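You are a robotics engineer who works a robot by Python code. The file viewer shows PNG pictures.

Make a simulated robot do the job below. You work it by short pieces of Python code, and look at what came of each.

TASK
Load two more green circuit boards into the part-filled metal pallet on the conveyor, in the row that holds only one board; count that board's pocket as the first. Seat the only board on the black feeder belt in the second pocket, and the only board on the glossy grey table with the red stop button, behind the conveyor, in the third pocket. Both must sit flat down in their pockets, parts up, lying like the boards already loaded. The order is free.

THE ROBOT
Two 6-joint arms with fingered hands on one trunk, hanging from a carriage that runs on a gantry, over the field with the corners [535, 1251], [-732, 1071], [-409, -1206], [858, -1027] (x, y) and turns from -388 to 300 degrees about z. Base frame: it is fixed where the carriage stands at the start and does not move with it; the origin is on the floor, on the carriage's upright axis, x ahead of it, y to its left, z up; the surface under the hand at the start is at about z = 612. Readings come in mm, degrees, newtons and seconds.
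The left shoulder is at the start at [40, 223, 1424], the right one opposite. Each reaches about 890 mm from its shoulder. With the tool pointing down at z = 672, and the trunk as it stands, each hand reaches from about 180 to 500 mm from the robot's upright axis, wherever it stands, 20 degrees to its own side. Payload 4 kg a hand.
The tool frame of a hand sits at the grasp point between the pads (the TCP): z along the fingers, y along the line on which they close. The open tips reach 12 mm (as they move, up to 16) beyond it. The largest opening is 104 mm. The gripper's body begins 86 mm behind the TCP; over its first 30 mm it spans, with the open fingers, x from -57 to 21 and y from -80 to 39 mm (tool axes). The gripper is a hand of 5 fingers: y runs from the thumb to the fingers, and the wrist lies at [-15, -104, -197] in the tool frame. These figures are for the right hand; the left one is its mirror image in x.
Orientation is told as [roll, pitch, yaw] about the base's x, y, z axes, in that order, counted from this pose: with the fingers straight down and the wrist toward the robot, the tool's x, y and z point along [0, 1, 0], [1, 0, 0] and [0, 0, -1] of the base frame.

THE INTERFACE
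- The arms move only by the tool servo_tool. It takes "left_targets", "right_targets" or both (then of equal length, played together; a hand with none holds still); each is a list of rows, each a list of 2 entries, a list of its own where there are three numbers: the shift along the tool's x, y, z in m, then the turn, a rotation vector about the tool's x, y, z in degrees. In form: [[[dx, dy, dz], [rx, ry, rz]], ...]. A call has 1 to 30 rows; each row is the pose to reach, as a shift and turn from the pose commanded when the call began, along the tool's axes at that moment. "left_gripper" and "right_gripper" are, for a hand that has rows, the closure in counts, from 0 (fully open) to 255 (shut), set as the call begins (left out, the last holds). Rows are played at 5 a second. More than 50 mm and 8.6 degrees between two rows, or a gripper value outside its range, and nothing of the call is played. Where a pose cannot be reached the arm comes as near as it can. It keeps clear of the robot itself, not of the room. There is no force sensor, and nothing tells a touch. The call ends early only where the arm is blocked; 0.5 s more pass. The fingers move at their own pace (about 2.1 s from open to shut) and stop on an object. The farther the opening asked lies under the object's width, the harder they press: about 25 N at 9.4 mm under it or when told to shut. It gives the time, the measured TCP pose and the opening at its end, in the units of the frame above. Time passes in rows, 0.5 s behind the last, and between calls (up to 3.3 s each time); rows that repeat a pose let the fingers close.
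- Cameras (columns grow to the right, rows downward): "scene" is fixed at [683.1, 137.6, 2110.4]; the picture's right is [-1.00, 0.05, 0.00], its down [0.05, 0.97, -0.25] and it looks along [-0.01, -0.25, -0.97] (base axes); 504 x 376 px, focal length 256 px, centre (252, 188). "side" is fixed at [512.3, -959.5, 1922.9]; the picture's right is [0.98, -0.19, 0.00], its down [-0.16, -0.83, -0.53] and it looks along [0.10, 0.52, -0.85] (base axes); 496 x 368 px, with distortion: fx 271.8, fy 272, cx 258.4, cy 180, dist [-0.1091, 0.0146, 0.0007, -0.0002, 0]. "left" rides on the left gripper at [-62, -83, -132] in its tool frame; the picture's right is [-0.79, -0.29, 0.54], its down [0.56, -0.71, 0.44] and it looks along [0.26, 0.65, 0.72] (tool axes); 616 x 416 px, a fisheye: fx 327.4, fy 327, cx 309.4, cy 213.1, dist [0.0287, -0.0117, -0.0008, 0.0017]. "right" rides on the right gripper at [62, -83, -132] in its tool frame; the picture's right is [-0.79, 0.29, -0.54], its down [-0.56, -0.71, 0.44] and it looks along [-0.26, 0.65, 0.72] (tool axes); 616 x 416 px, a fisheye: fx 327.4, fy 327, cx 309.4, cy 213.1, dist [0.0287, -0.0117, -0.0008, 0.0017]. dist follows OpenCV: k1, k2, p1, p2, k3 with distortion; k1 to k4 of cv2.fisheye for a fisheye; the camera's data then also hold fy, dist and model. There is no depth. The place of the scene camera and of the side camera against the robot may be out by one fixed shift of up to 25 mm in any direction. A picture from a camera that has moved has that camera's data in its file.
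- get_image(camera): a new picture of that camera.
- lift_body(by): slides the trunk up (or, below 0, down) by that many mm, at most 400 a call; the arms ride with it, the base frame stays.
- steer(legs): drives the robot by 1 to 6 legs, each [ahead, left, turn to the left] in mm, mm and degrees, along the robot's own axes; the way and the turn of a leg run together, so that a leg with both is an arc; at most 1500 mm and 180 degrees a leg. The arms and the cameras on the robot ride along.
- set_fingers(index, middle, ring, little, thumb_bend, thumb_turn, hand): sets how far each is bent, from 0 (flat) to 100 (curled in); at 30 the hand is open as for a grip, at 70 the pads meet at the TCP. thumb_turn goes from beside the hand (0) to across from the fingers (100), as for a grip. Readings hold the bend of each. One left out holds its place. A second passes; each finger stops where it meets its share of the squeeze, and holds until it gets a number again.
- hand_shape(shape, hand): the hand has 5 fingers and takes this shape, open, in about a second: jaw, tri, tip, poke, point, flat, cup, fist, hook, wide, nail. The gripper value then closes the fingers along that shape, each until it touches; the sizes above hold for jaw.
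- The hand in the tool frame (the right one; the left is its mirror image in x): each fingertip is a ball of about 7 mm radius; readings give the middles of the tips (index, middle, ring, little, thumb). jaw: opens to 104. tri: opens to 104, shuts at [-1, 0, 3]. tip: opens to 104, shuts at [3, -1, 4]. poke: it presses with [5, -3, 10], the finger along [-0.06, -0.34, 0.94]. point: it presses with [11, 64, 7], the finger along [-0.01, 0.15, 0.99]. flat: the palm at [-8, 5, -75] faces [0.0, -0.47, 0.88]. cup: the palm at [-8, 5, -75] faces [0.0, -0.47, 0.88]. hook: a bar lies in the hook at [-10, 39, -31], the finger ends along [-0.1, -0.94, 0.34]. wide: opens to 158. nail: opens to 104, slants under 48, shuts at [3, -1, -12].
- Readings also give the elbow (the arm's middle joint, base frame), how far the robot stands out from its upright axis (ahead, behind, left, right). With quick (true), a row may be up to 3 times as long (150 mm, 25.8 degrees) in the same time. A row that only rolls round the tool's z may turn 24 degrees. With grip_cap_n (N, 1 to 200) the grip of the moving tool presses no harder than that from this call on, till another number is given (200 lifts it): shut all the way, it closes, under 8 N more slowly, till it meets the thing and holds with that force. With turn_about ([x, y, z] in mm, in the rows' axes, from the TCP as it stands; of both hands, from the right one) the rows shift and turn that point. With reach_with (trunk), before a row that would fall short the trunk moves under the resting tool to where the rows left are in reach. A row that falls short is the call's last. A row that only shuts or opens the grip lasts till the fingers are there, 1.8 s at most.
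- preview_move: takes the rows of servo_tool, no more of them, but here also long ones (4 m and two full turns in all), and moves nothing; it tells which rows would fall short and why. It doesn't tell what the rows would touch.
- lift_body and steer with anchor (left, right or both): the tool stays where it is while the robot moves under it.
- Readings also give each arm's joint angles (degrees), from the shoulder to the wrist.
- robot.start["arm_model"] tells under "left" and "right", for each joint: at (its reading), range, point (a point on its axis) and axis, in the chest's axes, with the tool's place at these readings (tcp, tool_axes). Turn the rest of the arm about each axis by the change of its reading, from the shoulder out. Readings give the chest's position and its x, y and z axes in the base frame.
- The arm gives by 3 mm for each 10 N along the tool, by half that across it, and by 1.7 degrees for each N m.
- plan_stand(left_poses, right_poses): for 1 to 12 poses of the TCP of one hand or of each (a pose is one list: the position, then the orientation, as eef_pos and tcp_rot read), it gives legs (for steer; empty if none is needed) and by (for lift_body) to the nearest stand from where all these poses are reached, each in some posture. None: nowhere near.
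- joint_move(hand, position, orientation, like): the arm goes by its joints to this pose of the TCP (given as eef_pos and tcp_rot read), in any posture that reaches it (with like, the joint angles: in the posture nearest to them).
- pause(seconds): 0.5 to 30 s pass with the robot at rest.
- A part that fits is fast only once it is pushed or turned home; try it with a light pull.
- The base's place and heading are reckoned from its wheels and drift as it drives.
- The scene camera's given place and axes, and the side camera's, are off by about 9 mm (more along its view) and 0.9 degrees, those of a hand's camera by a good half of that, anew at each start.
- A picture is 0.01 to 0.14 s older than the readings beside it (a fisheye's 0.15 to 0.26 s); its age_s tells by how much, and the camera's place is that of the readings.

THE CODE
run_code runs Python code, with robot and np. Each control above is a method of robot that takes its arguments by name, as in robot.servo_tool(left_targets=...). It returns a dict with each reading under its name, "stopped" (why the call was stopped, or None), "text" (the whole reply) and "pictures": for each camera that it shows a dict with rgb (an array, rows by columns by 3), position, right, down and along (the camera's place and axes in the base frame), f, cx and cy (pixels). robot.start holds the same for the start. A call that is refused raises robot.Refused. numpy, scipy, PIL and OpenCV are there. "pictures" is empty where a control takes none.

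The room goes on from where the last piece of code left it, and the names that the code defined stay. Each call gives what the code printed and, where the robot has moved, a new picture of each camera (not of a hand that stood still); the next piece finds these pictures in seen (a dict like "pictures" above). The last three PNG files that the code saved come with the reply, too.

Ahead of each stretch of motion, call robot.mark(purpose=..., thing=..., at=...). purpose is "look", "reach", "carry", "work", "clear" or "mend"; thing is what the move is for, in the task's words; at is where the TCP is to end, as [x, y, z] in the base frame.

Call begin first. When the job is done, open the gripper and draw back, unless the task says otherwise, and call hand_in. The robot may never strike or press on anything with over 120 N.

Request:
begin()

```text
The code runs in /workdir/runs/start0.
clock: 0.0
left_eef_pos: [593.2, 424.6, 1162.5]
left_tcp_rot: [0.1, 0.0, 0.0]
left_width: 103.7
left_shape: jaw
left_bend: [30.0, 30.0, 30.0, 30.0, 30.0, 98.0]
left_fingertips: [[-10.4, 58.1, 2.9], [9.9, 59.1, 4.3], [31.3, 58.2, 0.4], [55.4, 55.4, -17.7], [-0.8, -58.9, 1.5]]
left_joint angles: [32.3, 27.7, 0.0, 97.8, 27.6, -92.2, 3.6]
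left_elbow: [228.4, 383.5, 1181.2]
right_eef_pos: [264.9, -363.8, 980.6]
right_tcp_rot: [0.0, 0.1, 0.0]
right_width: 103.5
right_shape: jaw
right_bend: [30.0, 30.0, 30.0, 30.0, 30.0, 98.0]
right_fingertips: [[11.0, 58.1, 2.6], [-10.0, 59.3, 3.7], [-30.9, 59.4, 0.0], [-54.9, 54.7, -17.3], [-0.1, -59.4, 1.6]]
right_joint angles: [-55.2, 52.3, 0.0, 134.3, -2.5, -42.9, 54.1]
right_elbow: [-116.1, -493.9, 1277.3]
trunk travel left (down, up): [-597.0, 203.0]
robot x, y, heading: [2.6, 1.9, -0.0]
stands out: [668.0, 193.0, 487.0, 577.0]
chest position: [-0.1, 1.0, 1423.8]
chest axes: [[1.0, 0.0, 0.0], [0.0, 1.0, 0.0], [0.0, 0.0, 1.0]]
at 0 s; pictures: scene, right, left, side
```

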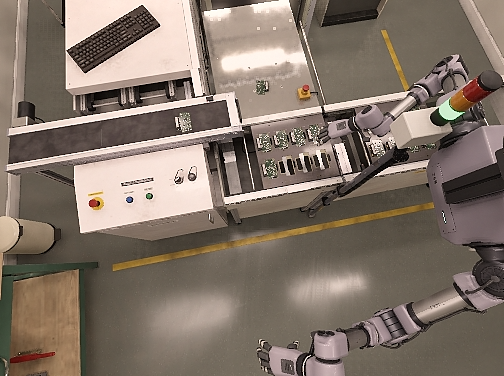

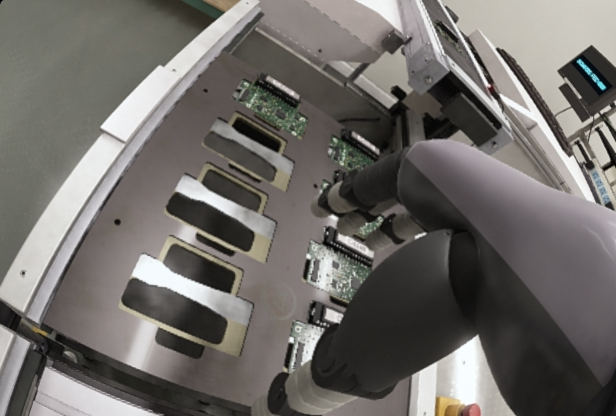

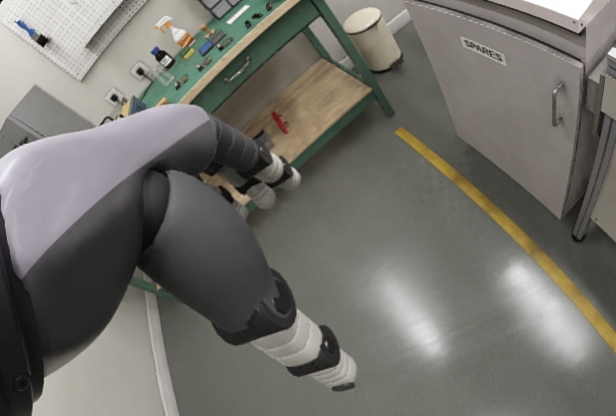

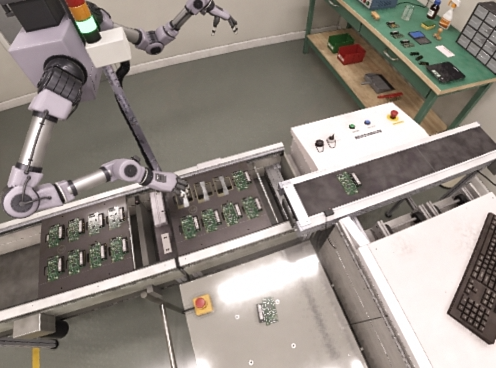

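```python
import numpy as np, cv2, os
from PIL import Image
print(os.getcwd())
S=robot.start
print(S.keys())
for k,p in S['pictures'].items():
    print(k,{a:(b if a!='rgb' else b.shape) for a,b in p.items()})
print(S['arm_model'])
def crop(p,x0,y0,x1,y1,s,name):
    im=p['rgb'][y0:y1,x0:x1]
    im=cv2.resize(im,None,fx=s,fy=s,interpolation=cv2.INTER_CUBIC)
    Image.fromarray(im).save(name)
P0=S['pictures']
crop(P0['scene'],160,50,400,220,5,'a.png')
crop(P0['side'],140,140,400,350,5,'b.png')
crop(P0['right'],0,0,616,416,2,'c.png')
```

```text
/workdir/runs/start0
dict_keys(['stopped', 'text', 'clock', 'left_eef_pos', 'left_tcp_rot', 'left_width', 'left_shape', 'left_bend', 'left_fingertips', 'left_joint angles', 'left_elbow', 'right_eef_pos', 'right_tcp_rot', 'right_width', 'right_shape', 'right_bend', 'right_fingertips', 'right_joint angles', 'right_elbow', 'trunk travel left (down, up)', 'robot x, y, heading', 'stands out', 'chest position', 'chest axes', 'pictures', 'arm_model'])
scene {'position': array([ 683.1,  137.6, 2110.4]), 'right': array([-0.9988,  0.0482,  0.    ]), 'down': array([ 0.0466,  0.9661, -0.254 ]), 'along': array([-0.0122, -0.2537, -0.9672]), 'f': 255.5, 'cx': 252.0, 'cy': 188.0, 'age_s': 0.032, 'rgb': (376, 504, 3)}
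right {'position': array([ 183.3, -300.9, 1113. ]), 'right': array([ 0.2883, -0.789 ,  0.5426]), 'down': array([-0.7066, -0.5577, -0.4356]), 'along': array([ 0.6462, -0.2578, -0.7184]), 'f': 327.4, 'cx': 309.4, 'cy': 213.1, 'fy': 327.0, 'dist': array([ 0.0287, -0.0117, -0.0008,  0.0017]), 'model': 'fisheye', 'age_s': 0.24, 'rgb': (416, 616, 3)}
left {'position': array([ 509.3,  364.6, 1295.2]), 'right': array([-0.287 , -0.7891, -0.5431]), 'down': array([-0.7055,  0.5576, -0.4374]), 'along': array([ 0.648 ,  0.2577, -0.7167]), 'f': 327.4, 'cx': 309.4, 'cy': 213.1, 'fy': 327.0, 'dist': array([ 0.0287, -0.0117, -0.0008,  0.0017]), 'model': 'fisheye', 'age_s': 0.187, 'rgb': (416, 616, 3)}
side {'position': array([ 512.3, -959.5, 1922.9]), 'right': array([ 0.9812, -0.1928,  0.    ]), 'down': array([-0.1635, -0.8323, -0.5297]), 'along': array([ 0.1021,  0.5197, -0.8482]), 'f': 271.8, 'cx': 258.4, 'cy': 180.0, 'fy': 272.0, 'dist': array([-0.1091,  0.0146,  0.0007, -0.0002,  0.    ]), 'model': 'radial', 'age_s': 0.044, 'rgb': (368, 496, 3)}
{'left': {'at': [32.32, 27.67, 0.0, 97.8, 27.59, -92.23, 3.62], 'range': [[-66.0, 170.0], [-23.0, 147.0], [0.0, 0.0], [2.0, 144.0], [-164.0, 164.0], [-115.0, 115.0], [-172.0, 172.0]], 'point': [[40.0, 152.4, 0.0], [40.0, 223.0, 0.0], [88.9, 270.9, -77.3], [228.5, 382.8, -241.4], [322.6, 390.5, -199.2], [488.1, 439.7, -64.3], [521.2, 439.7, -108.2]], 'axis': [[0.0, -1.0, 0.0], [0.8451, 0.0, 0.5346], [0.0, 0.0, 0.0], [0.2482, -0.8857, -0.3924], [-0.773, 0.063, -0.6313], [-0.0504, -0.998, -0.038], [-0.6018, 0.0, 0.7986]], 'slides': [False, False, False, False, False, False, False], 'tcp': [592.5, 424.7, -261.5], 'tool_axes': [[0.0, 1.0, 0.0], [1.0, 0.0, 0.0], [0.0, 0.0, -1.0]]}, 'right': {'at': [-55.23, 52.28, 0.0, 134.34, -2.52, -42.95, 54.09],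 'range': [[-66.0, 170.0], [-23.0, 147.0], [0.0, 0.0], [2.0, 144.0], [-164.0, 164.0], [-115.0, 115.0], [-172.0, 172.0]], 'point': [[40.0, -152.3, 0.0], [40.0, -223.0, 0.0], [-11.9, -304.6, -36.0], [-115.7, -495.2, -144.9], [-39.5, -457.7, -203.8], [160.5, -378.3, -245.5], [193.6, -378.2, -289.5]], 'axis': [[0.0, -1.0, 0.0], [-0.5703, 0.0, 0.8214], [0.0, 0.0, 0.0], [0.6497, -0.6119, 0.4511], [0.7592, 0.5528, -0.3436], [0.6474, -0.5864, 0.4869], [0.6018, 0.0012, -0.7986]], 'slides': [False, False, False, False, False, False, False], 'tcp': [264.9, -363.0, -442.8], 'tool_axes': [[-0.0009, 1.0, 0.0009], [1.0, 0.0009, 0.0], [0.0, 0.0009, -1.0]]}}
at 0 s; pictures: a.png, b.png, c.png
```

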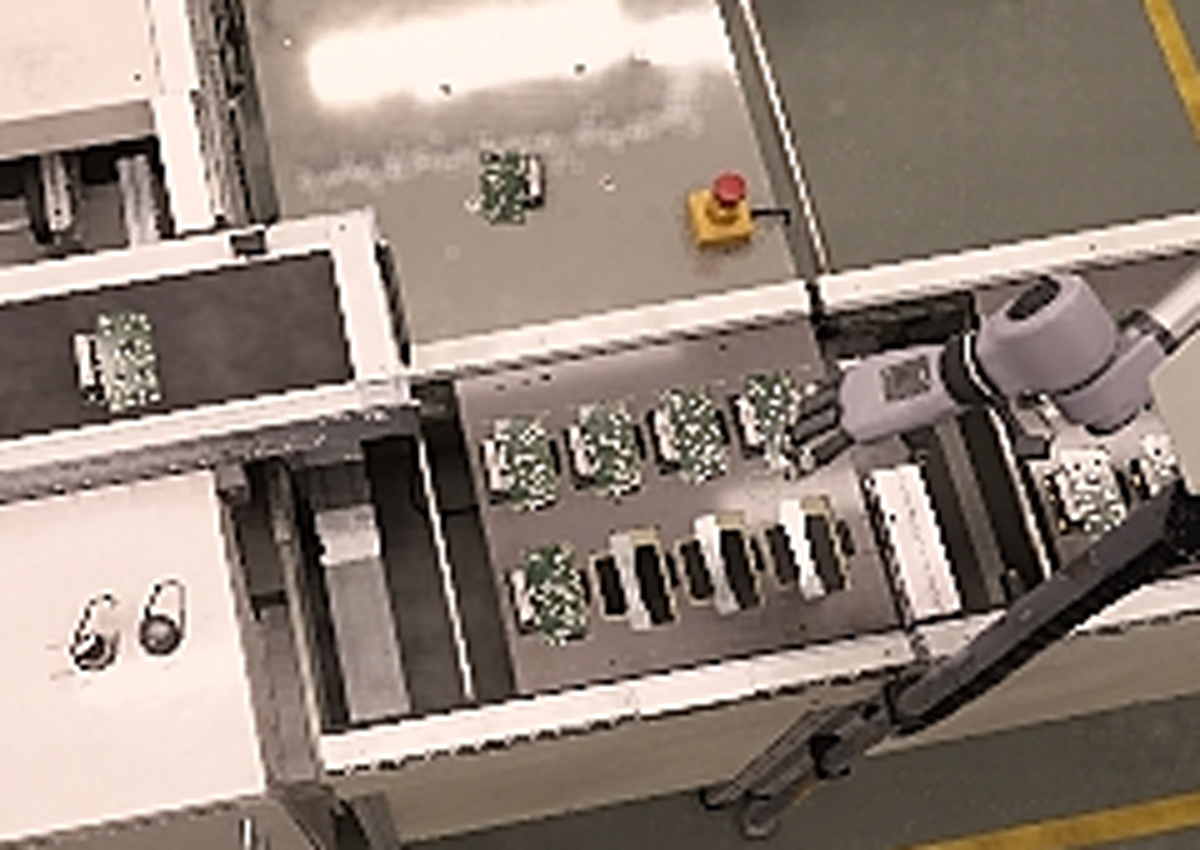

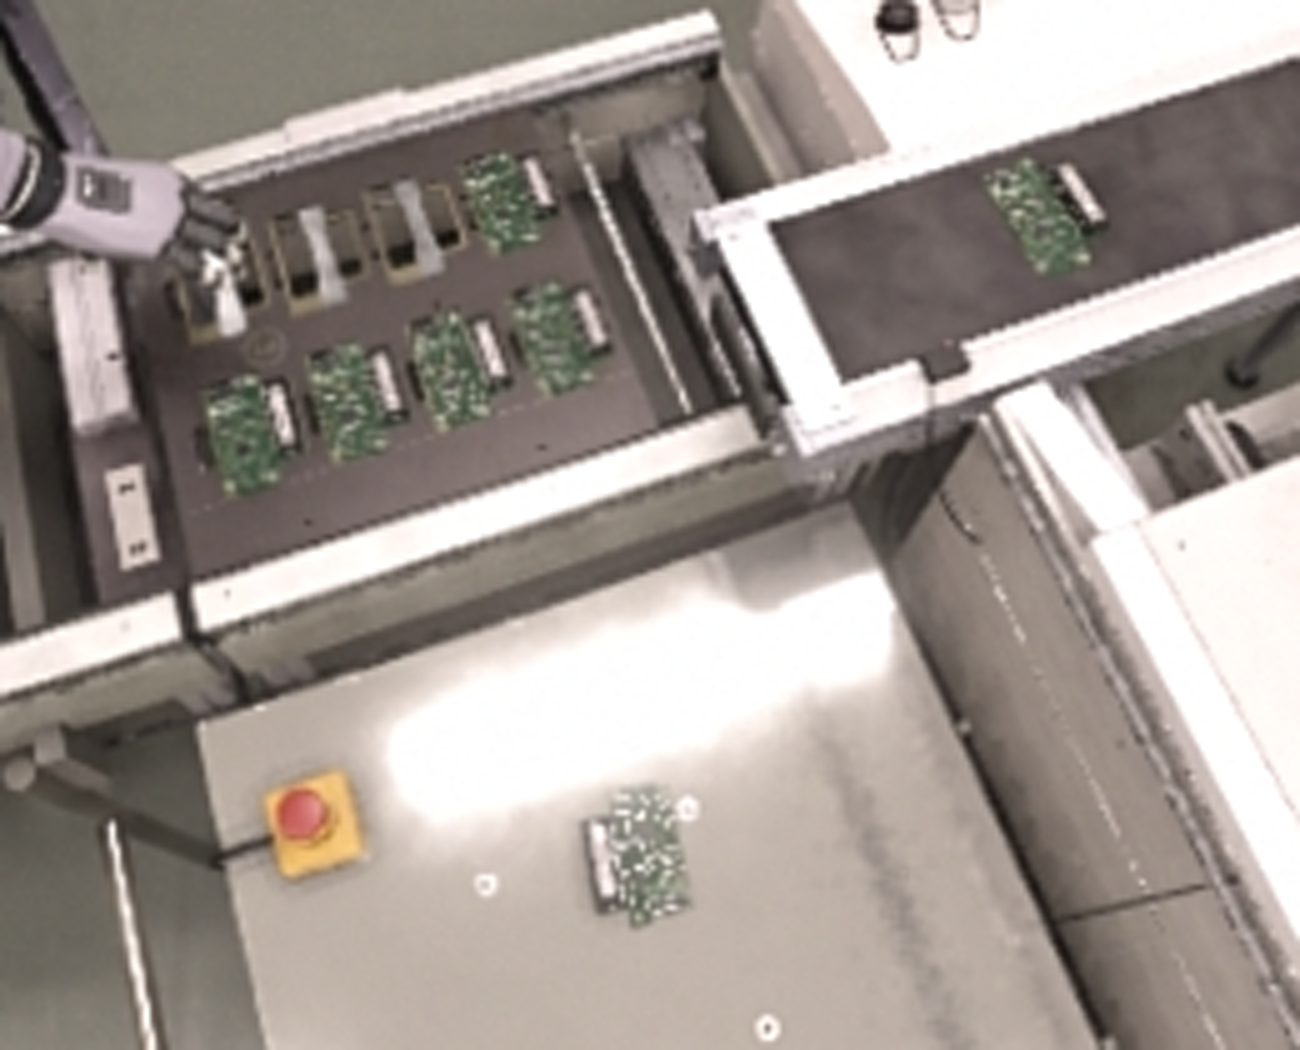

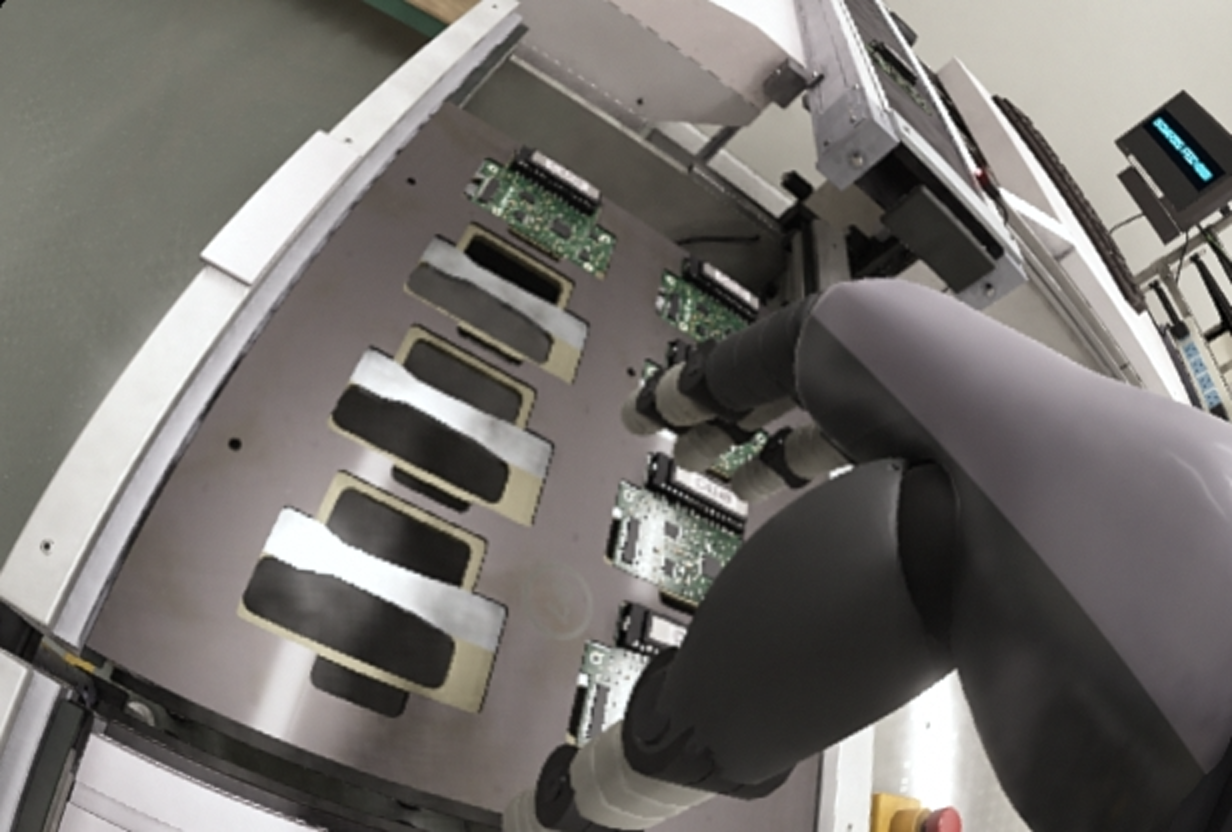

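```python
from scipy.spatial.transform import Rotation as Rot
from scipy.optimize import least_squares
def Rm(p): return np.array([p['right'],p['down'],p['along']])
def K(p): return np.array([[p['f'],0,p['cx']],[0,p.get('fy',p['f']),p['cy']],[0,0,1.]])
def ray(p,u,v):
    pt=np.array([[[u,v]]],float)
    m=p.get('model')
    if m=='fisheye':
        xd=(u-p['cx'])/p['f']; yd=(v-p['cy'])/p['fy']; td=np.hypot(xd,yd); k=p['dist']; t=td
        for i in range(20):
            t=td/(1+k[0]*t**2+k[1]*t**4+k[2]*t**6+k[3]*t**8)
        d=np.array([np.sin(t)*xd/max(td,1e-9),np.sin(t)*yd/max(td,1e-9),np.cos(t)])
    elif m=='radial':
        q=cv2.undistortPointsIter(pt,K(p),np.array(p['dist']),None,None,(3,100,1e-9))[0,0]; d=np.array([q[0],q[1],1])
    else:
        d=np.array([(u-p['cx'])/p['f'],(v-p['cy'])/p['f'],1])
    d=Rm(p).T@d
    return d/np.linalg.norm(d)
def proj(p,X):
    X=np.atleast_2d(np.array(X,float)); c=(X-p['position'])@Rm(p).T
    m=p.get('model')
    if m=='fisheye':
        r=np.hypot(c[:,0],c[:,1]); t=np.arctan2(r,c[:,2]); k=p['dist']
        td=t*(1+k[0]*t**2+k[1]*t**4+k[2]*t**6+k[3]*t**8)
        return np.c_[p['cx']+p['f']*td*c[:,0]/r,p['cy']+p['fy']*td*c[:,1]/r]
    x=c[:,0]/c[:,2];y=c[:,1]/c[:,2]
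    if m=='radial':
        k1,k2,p1,p2,k3=p['dist']; r2=x*x+y*y; f=1+k1*r2+k2*r2**2+k3*r2**3
        x,y=x*f+2*p1*x*y+p2*(r2+2*x*x), y*f+p1*(r2+2*y*y)+2*p2*x*y
    return np.c_[p['cx']+p['f']*x,p['cy']+p.get('fy',p['f'])*y]
def onz(p,u,v,z):
    d=ray(p,u,v); return p['position']+d*(z-p['position'][2])/d[2]
def tri(obs):
    A=np.zeros((3,3));b=np.zeros(3)
    for p,u,v in obs:
        d=ray(p,u,v);M=np.eye(3)-np.outer(d,d);A+=M;b+=M@p['position']
    X=np.linalg.solve(A,b)
    return X,[np.round(proj(p,X)[0]-[u,v],1) for p,u,v in obs]
def ortho(p,c,z,w,h,s,ang=0):
    # top view: image right = direction ang (deg from +x), up = +90 of it
    a=np.radians(ang);ex=np.array([np.cos(a),np.sin(a)]);ey=np.array([-np.sin(a),np.cos(a)])
    U,V=np.meshgrid((np.arange(int(w*s))+.5)/s-w/2,h/2-(np.arange(int(h*s))+.5)/s)
    X=np.c_[c[0]+U.ravel()*ex[0]+V.ravel()*ey[0],c[1]+U.ravel()*ex[1]+V.ravel()*ey[1],np.full(U.size,z)]
    uv=proj(p,X).astype(np.float32)
    return cv2.remap(p['rgb'],uv[:,0].reshape(U.shape),uv[:,1].reshape(U.shape),cv2.INTER_CUBIC)
np.set_printoptions(precision=1,suppress=True)
sc,sd,rc=P0['scene'],P0['side'],P0['right']
def A(x,y): return (sc,160+(x+.5)/5-.5,50+(y+.5)/5-.5)
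def B(x,y): return (sd,140+(x+.5)/5-.5,140+(y+.5)/5-.5)
def C(x,y): return (rc,(x+.5)/2-.5,(y+.5)/2-.5)
print('belt board',tri([A(125,362),B(1040,217)]))
print('table board',tri([A(505,188),B(648,855)]))
print('stop',tri([A(730,187),B(300,812)]))
print('board1',tri([A(555,593),B(502,203)]),tri([A(555,593),B(502,203),C(540,218)]))
print('row2 b1',tri([A(527,463),B(552,336)]))
print('row2 b2',tri([A(610,450),B(452,370)]))
print('row2 b3',tri([A(694,435),B(350,402)]))
print('belt corner',tri([A(328,252),B(843,383)]),tri([A(352,378),B(772,222)]))
crop(rc,190,50,350,210,8,'a.png')
crop(rc,100,150,300,370,6,'b.png')
crop(rc,270,190,410,370,7,'c.png')
```

```text
belt board (array([ 968.8, -486.2, 1017.4]), [array([0.9, 0.3]), array([ 1.1, -0.2])])
table board (array([ 580. , -852.4,  754.3]), [array([0.4, 0. ]), array([ 0.7, -0. ])])
stop (array([ 326. , -781.9,  836.3]), [array([ 0.7, -0. ]), array([ 1.1, -0. ])])
board1 (array([ 561.4, -291.8,  857. ]), [array([0.9, 0.1]), array([ 1., -0.])]) (array([ 558.3, -290. ,  838.4]), [array([1.2, 1.5]), array([0.5, 1.9]), array([ 4. , -4.8])])
row2 b1 (array([ 582.1, -437.1,  861.1]), [array([0.8, 0.1]), array([ 1., -0.])])
row2 b2 (array([ 492.2, -450.3,  856.2]), [array([0.8, 0. ]), array([ 1., -0.])])
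row2 b3 (array([ 401.7, -463.6,  856.4]), [array([ 0.7, -0. ]), array([0.8, 0. ])])
belt corner (array([ 773.3, -593.8, 1020.4]), [array([0.9, 0.2]), array([ 1.3, -0.1])]) (array([ 754.7, -454.9, 1026.6]), [array([0.7, 0.1]), array([ 0.8, -0.1])])
at 0 s; pictures: a.png, b.png, c.png
```

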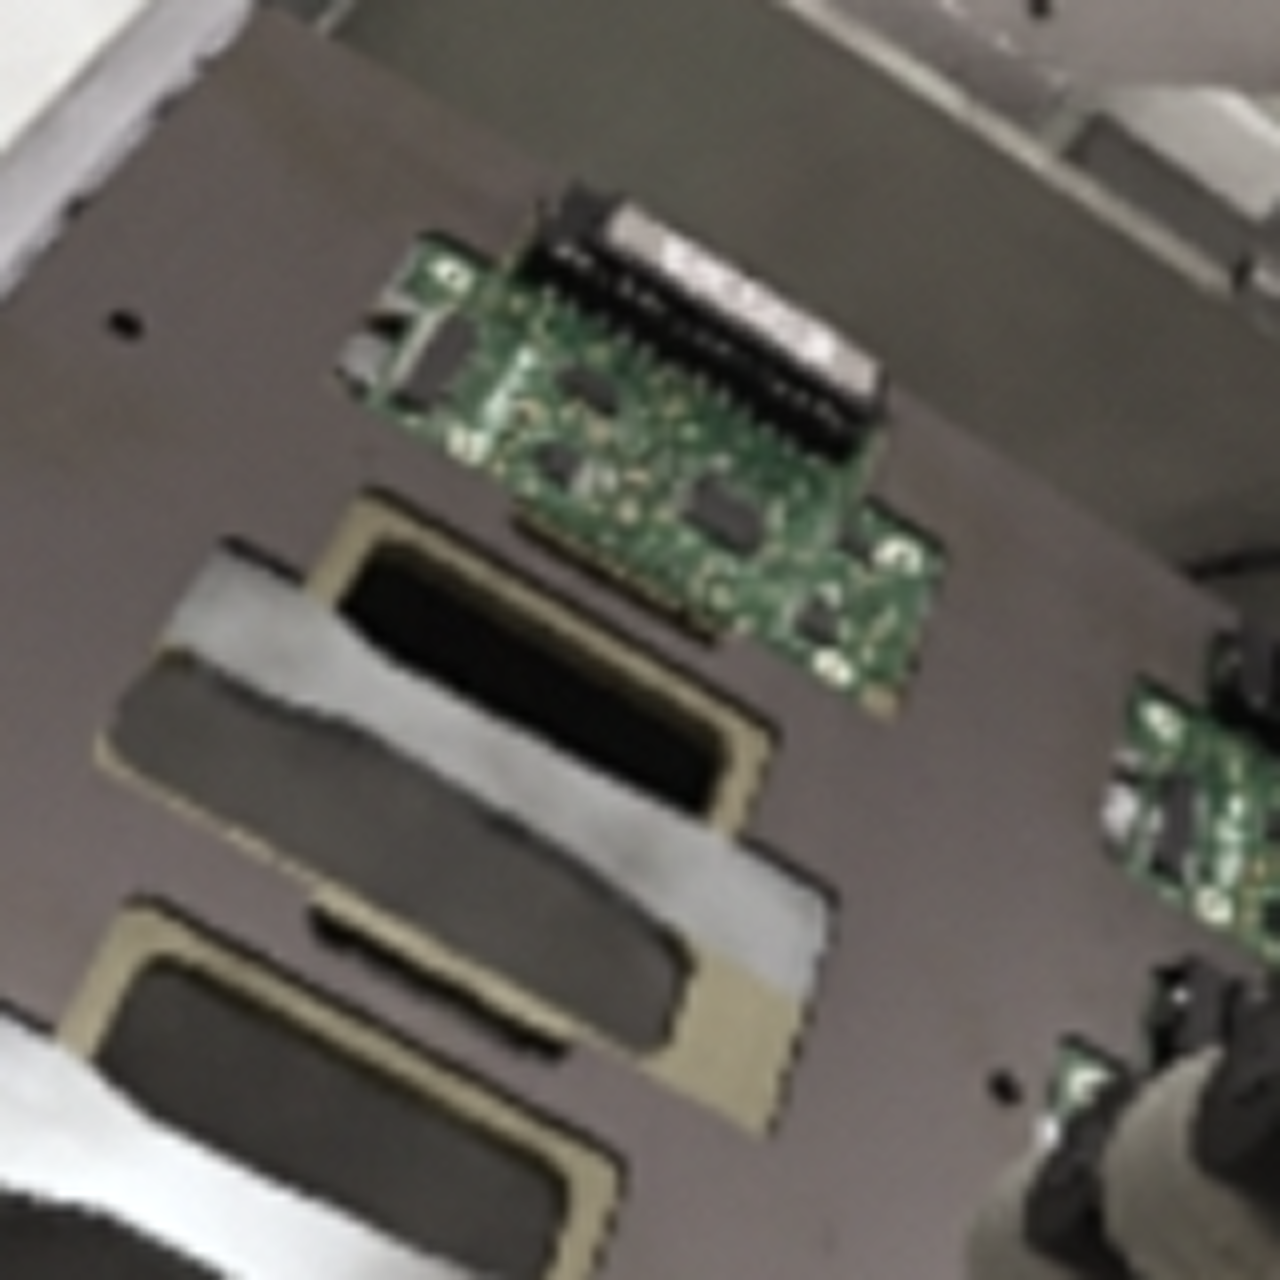

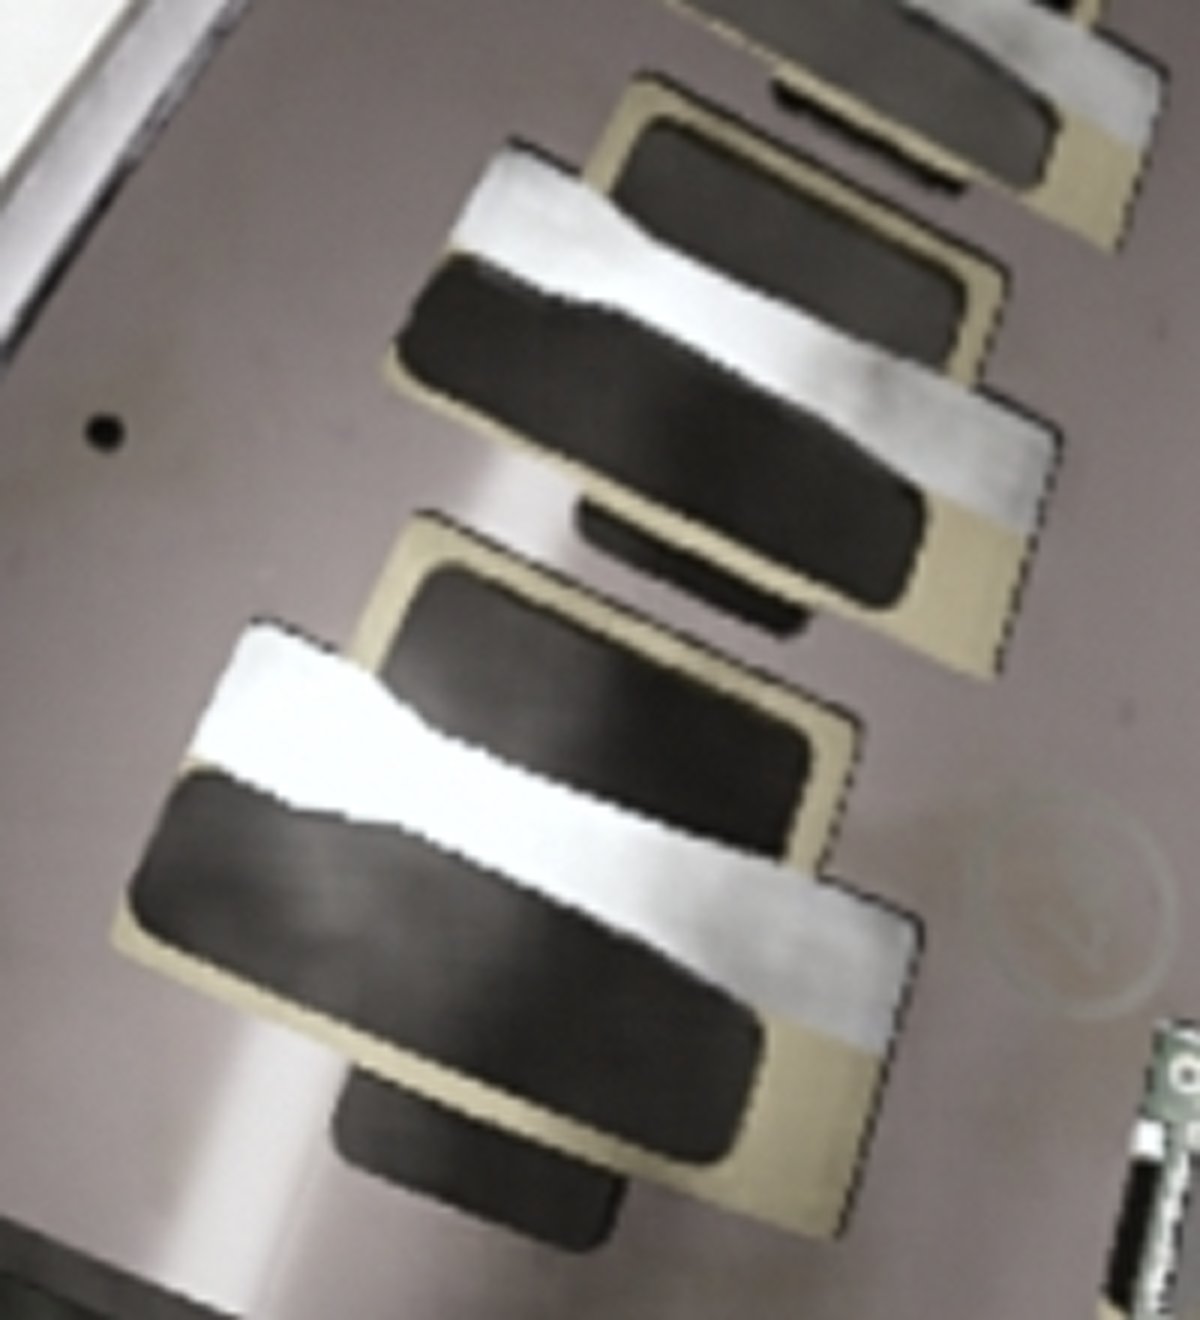

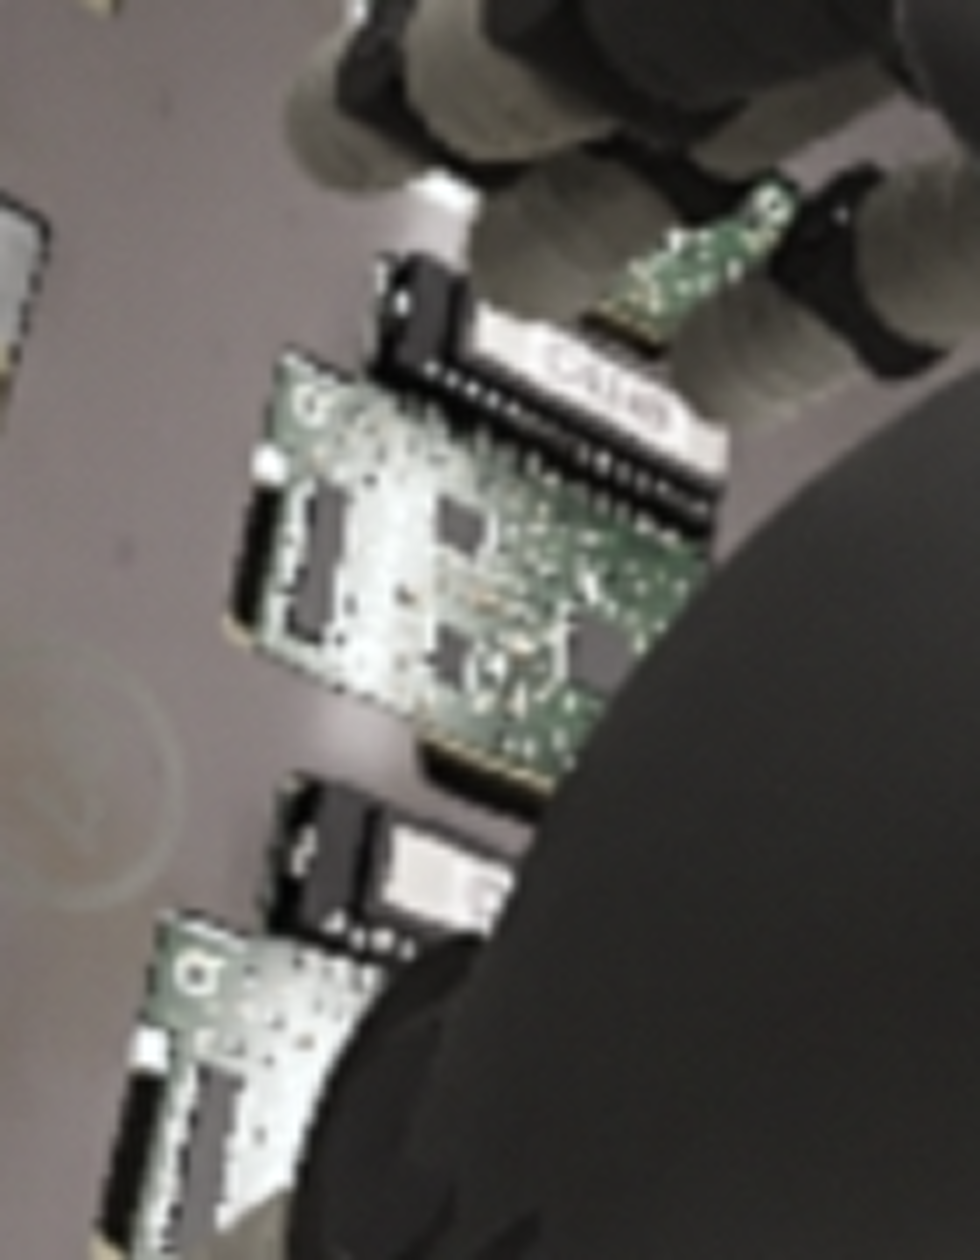

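```python
def grid(im,c,w,h,s,step=50,ang=0):
    im=im.copy()
    for u in np.arange(-(w//2//step)*step,w/2,step):
        x=int((u+w/2)*s); cv2.line(im,(x,0),(x,8),(255,255,0),1); cv2.putText(im,'%d'%(u+(c[0] if ang==0 else 0)),(x-12,22),0,.4,(255,255,0),1)
    for v in np.arange(-(h//2//step)*step,h/2,step):
        y=int((h/2-v)*s); cv2.line(im,(0,y),(8,y),(255,255,0),1); cv2.putText(im,'%d'%(v+(c[1] if ang==0 else 0)),(10,y+4),0,.4,(255,255,0),1)
    return im
def sv(im,n): Image.fromarray(im).save(n)
c=(450,-350)
sv(grid(ortho(rc,c,840,480,340,3),c,480,340,3),'a.png')
sv(np.vstack([grid(ortho(p,c,845,520,380,2),c,520,380,2) for p in (sc,sd)]),'b.png')
ims=[]
for c,z in (((970,-490),1015),((570,-850),752)):
    ims.append(np.hstack([grid(ortho(p,c,z,200,200,3),c,200,200,3) for p in (sc,sd)]))
sv(np.vstack(ims),'c.png')
```

```text
at 0 s; pictures: a.png, b.png, c.png
```

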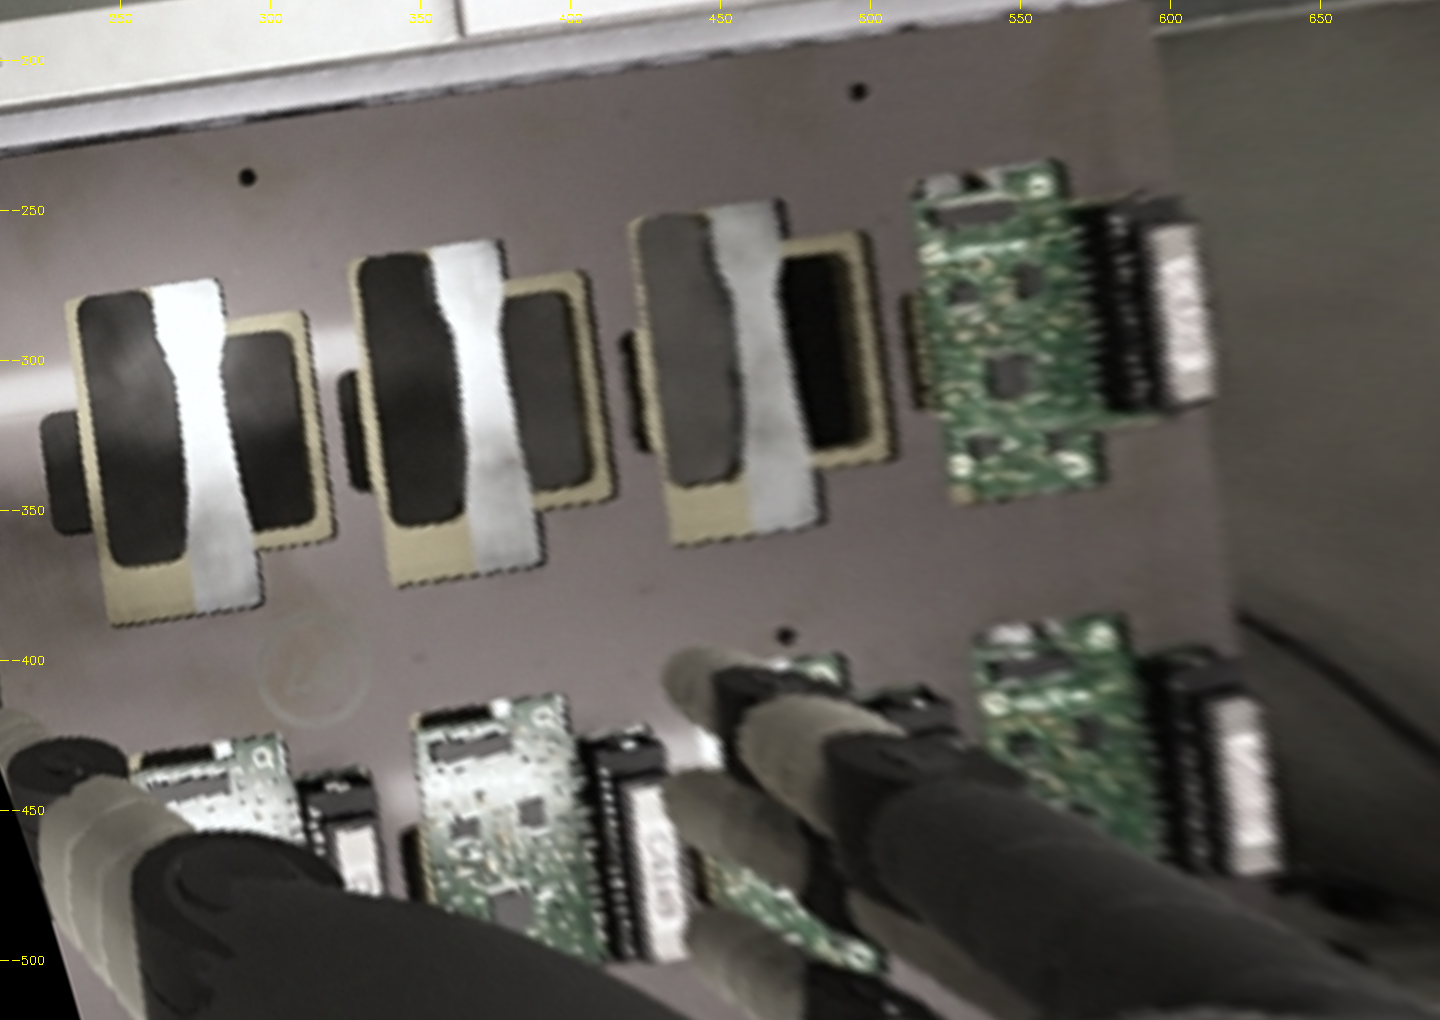

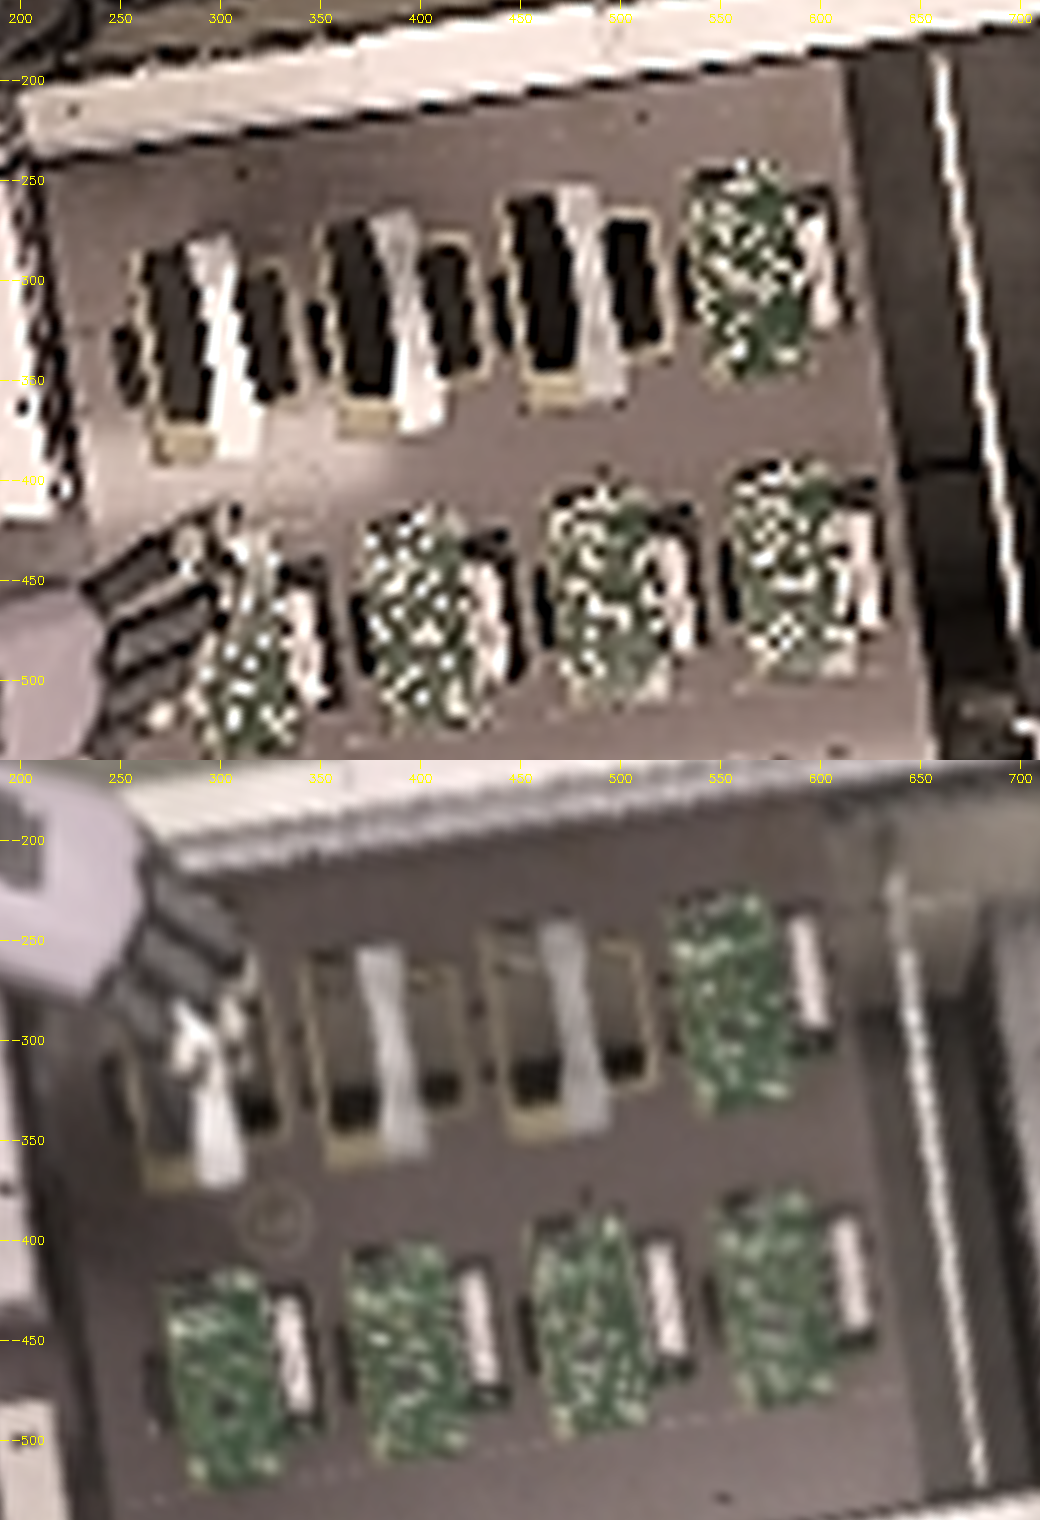

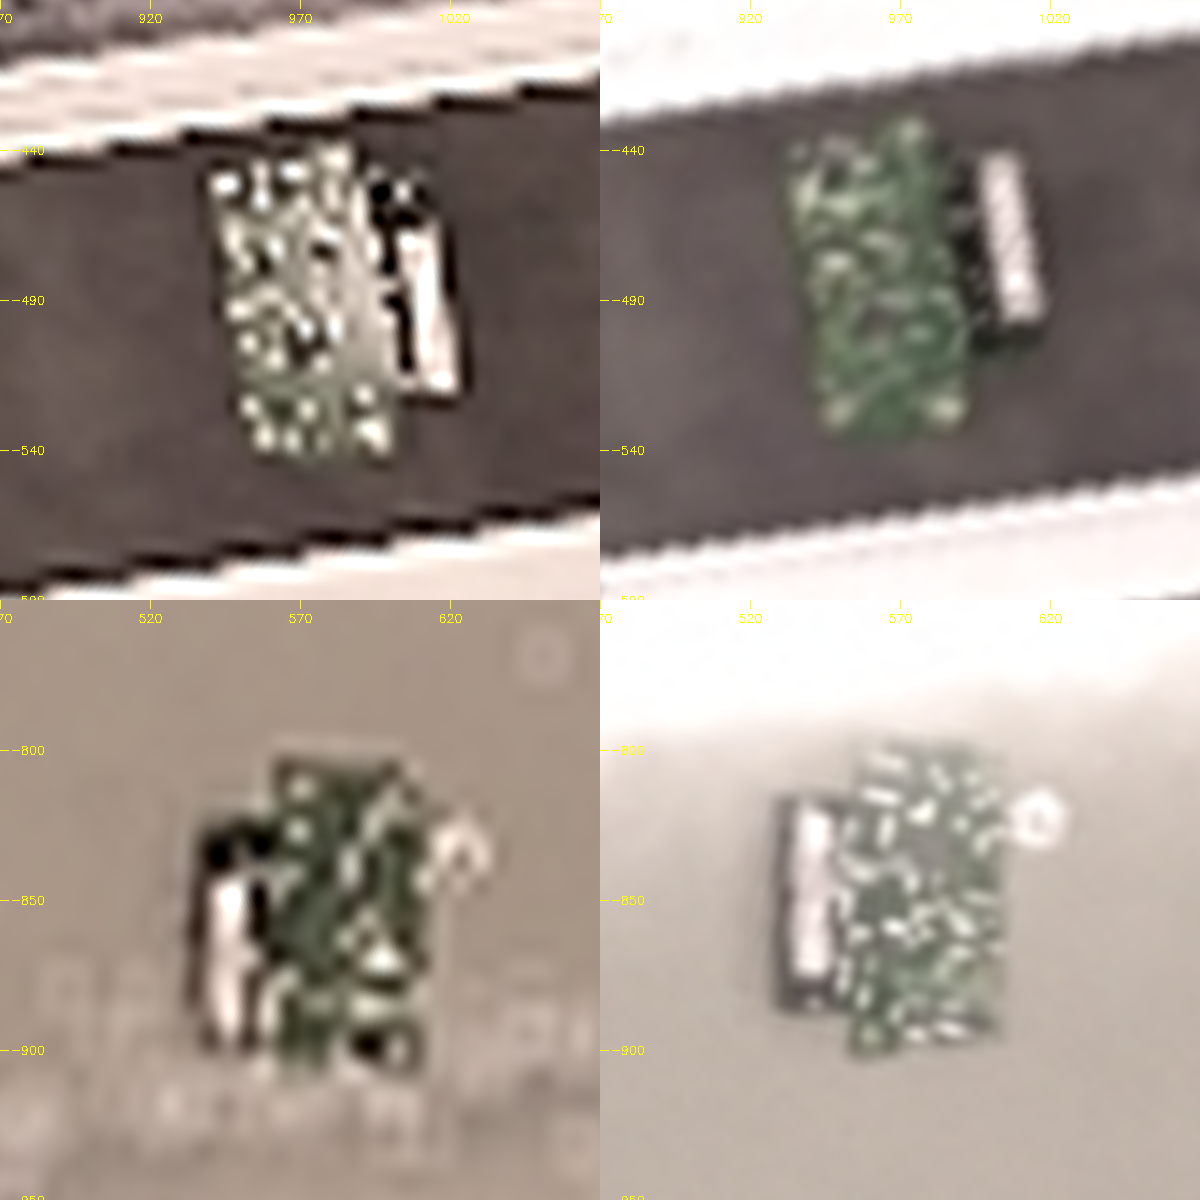

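```python
crop(sc,270,20,504,300,5,'a.png')
crop(sd,0,0,260,290,5,'b.png')
crop(sd,0,0,496,368,3,'c.png')
```

```text
at 0 s; pictures: a.png, b.png, c.png
```

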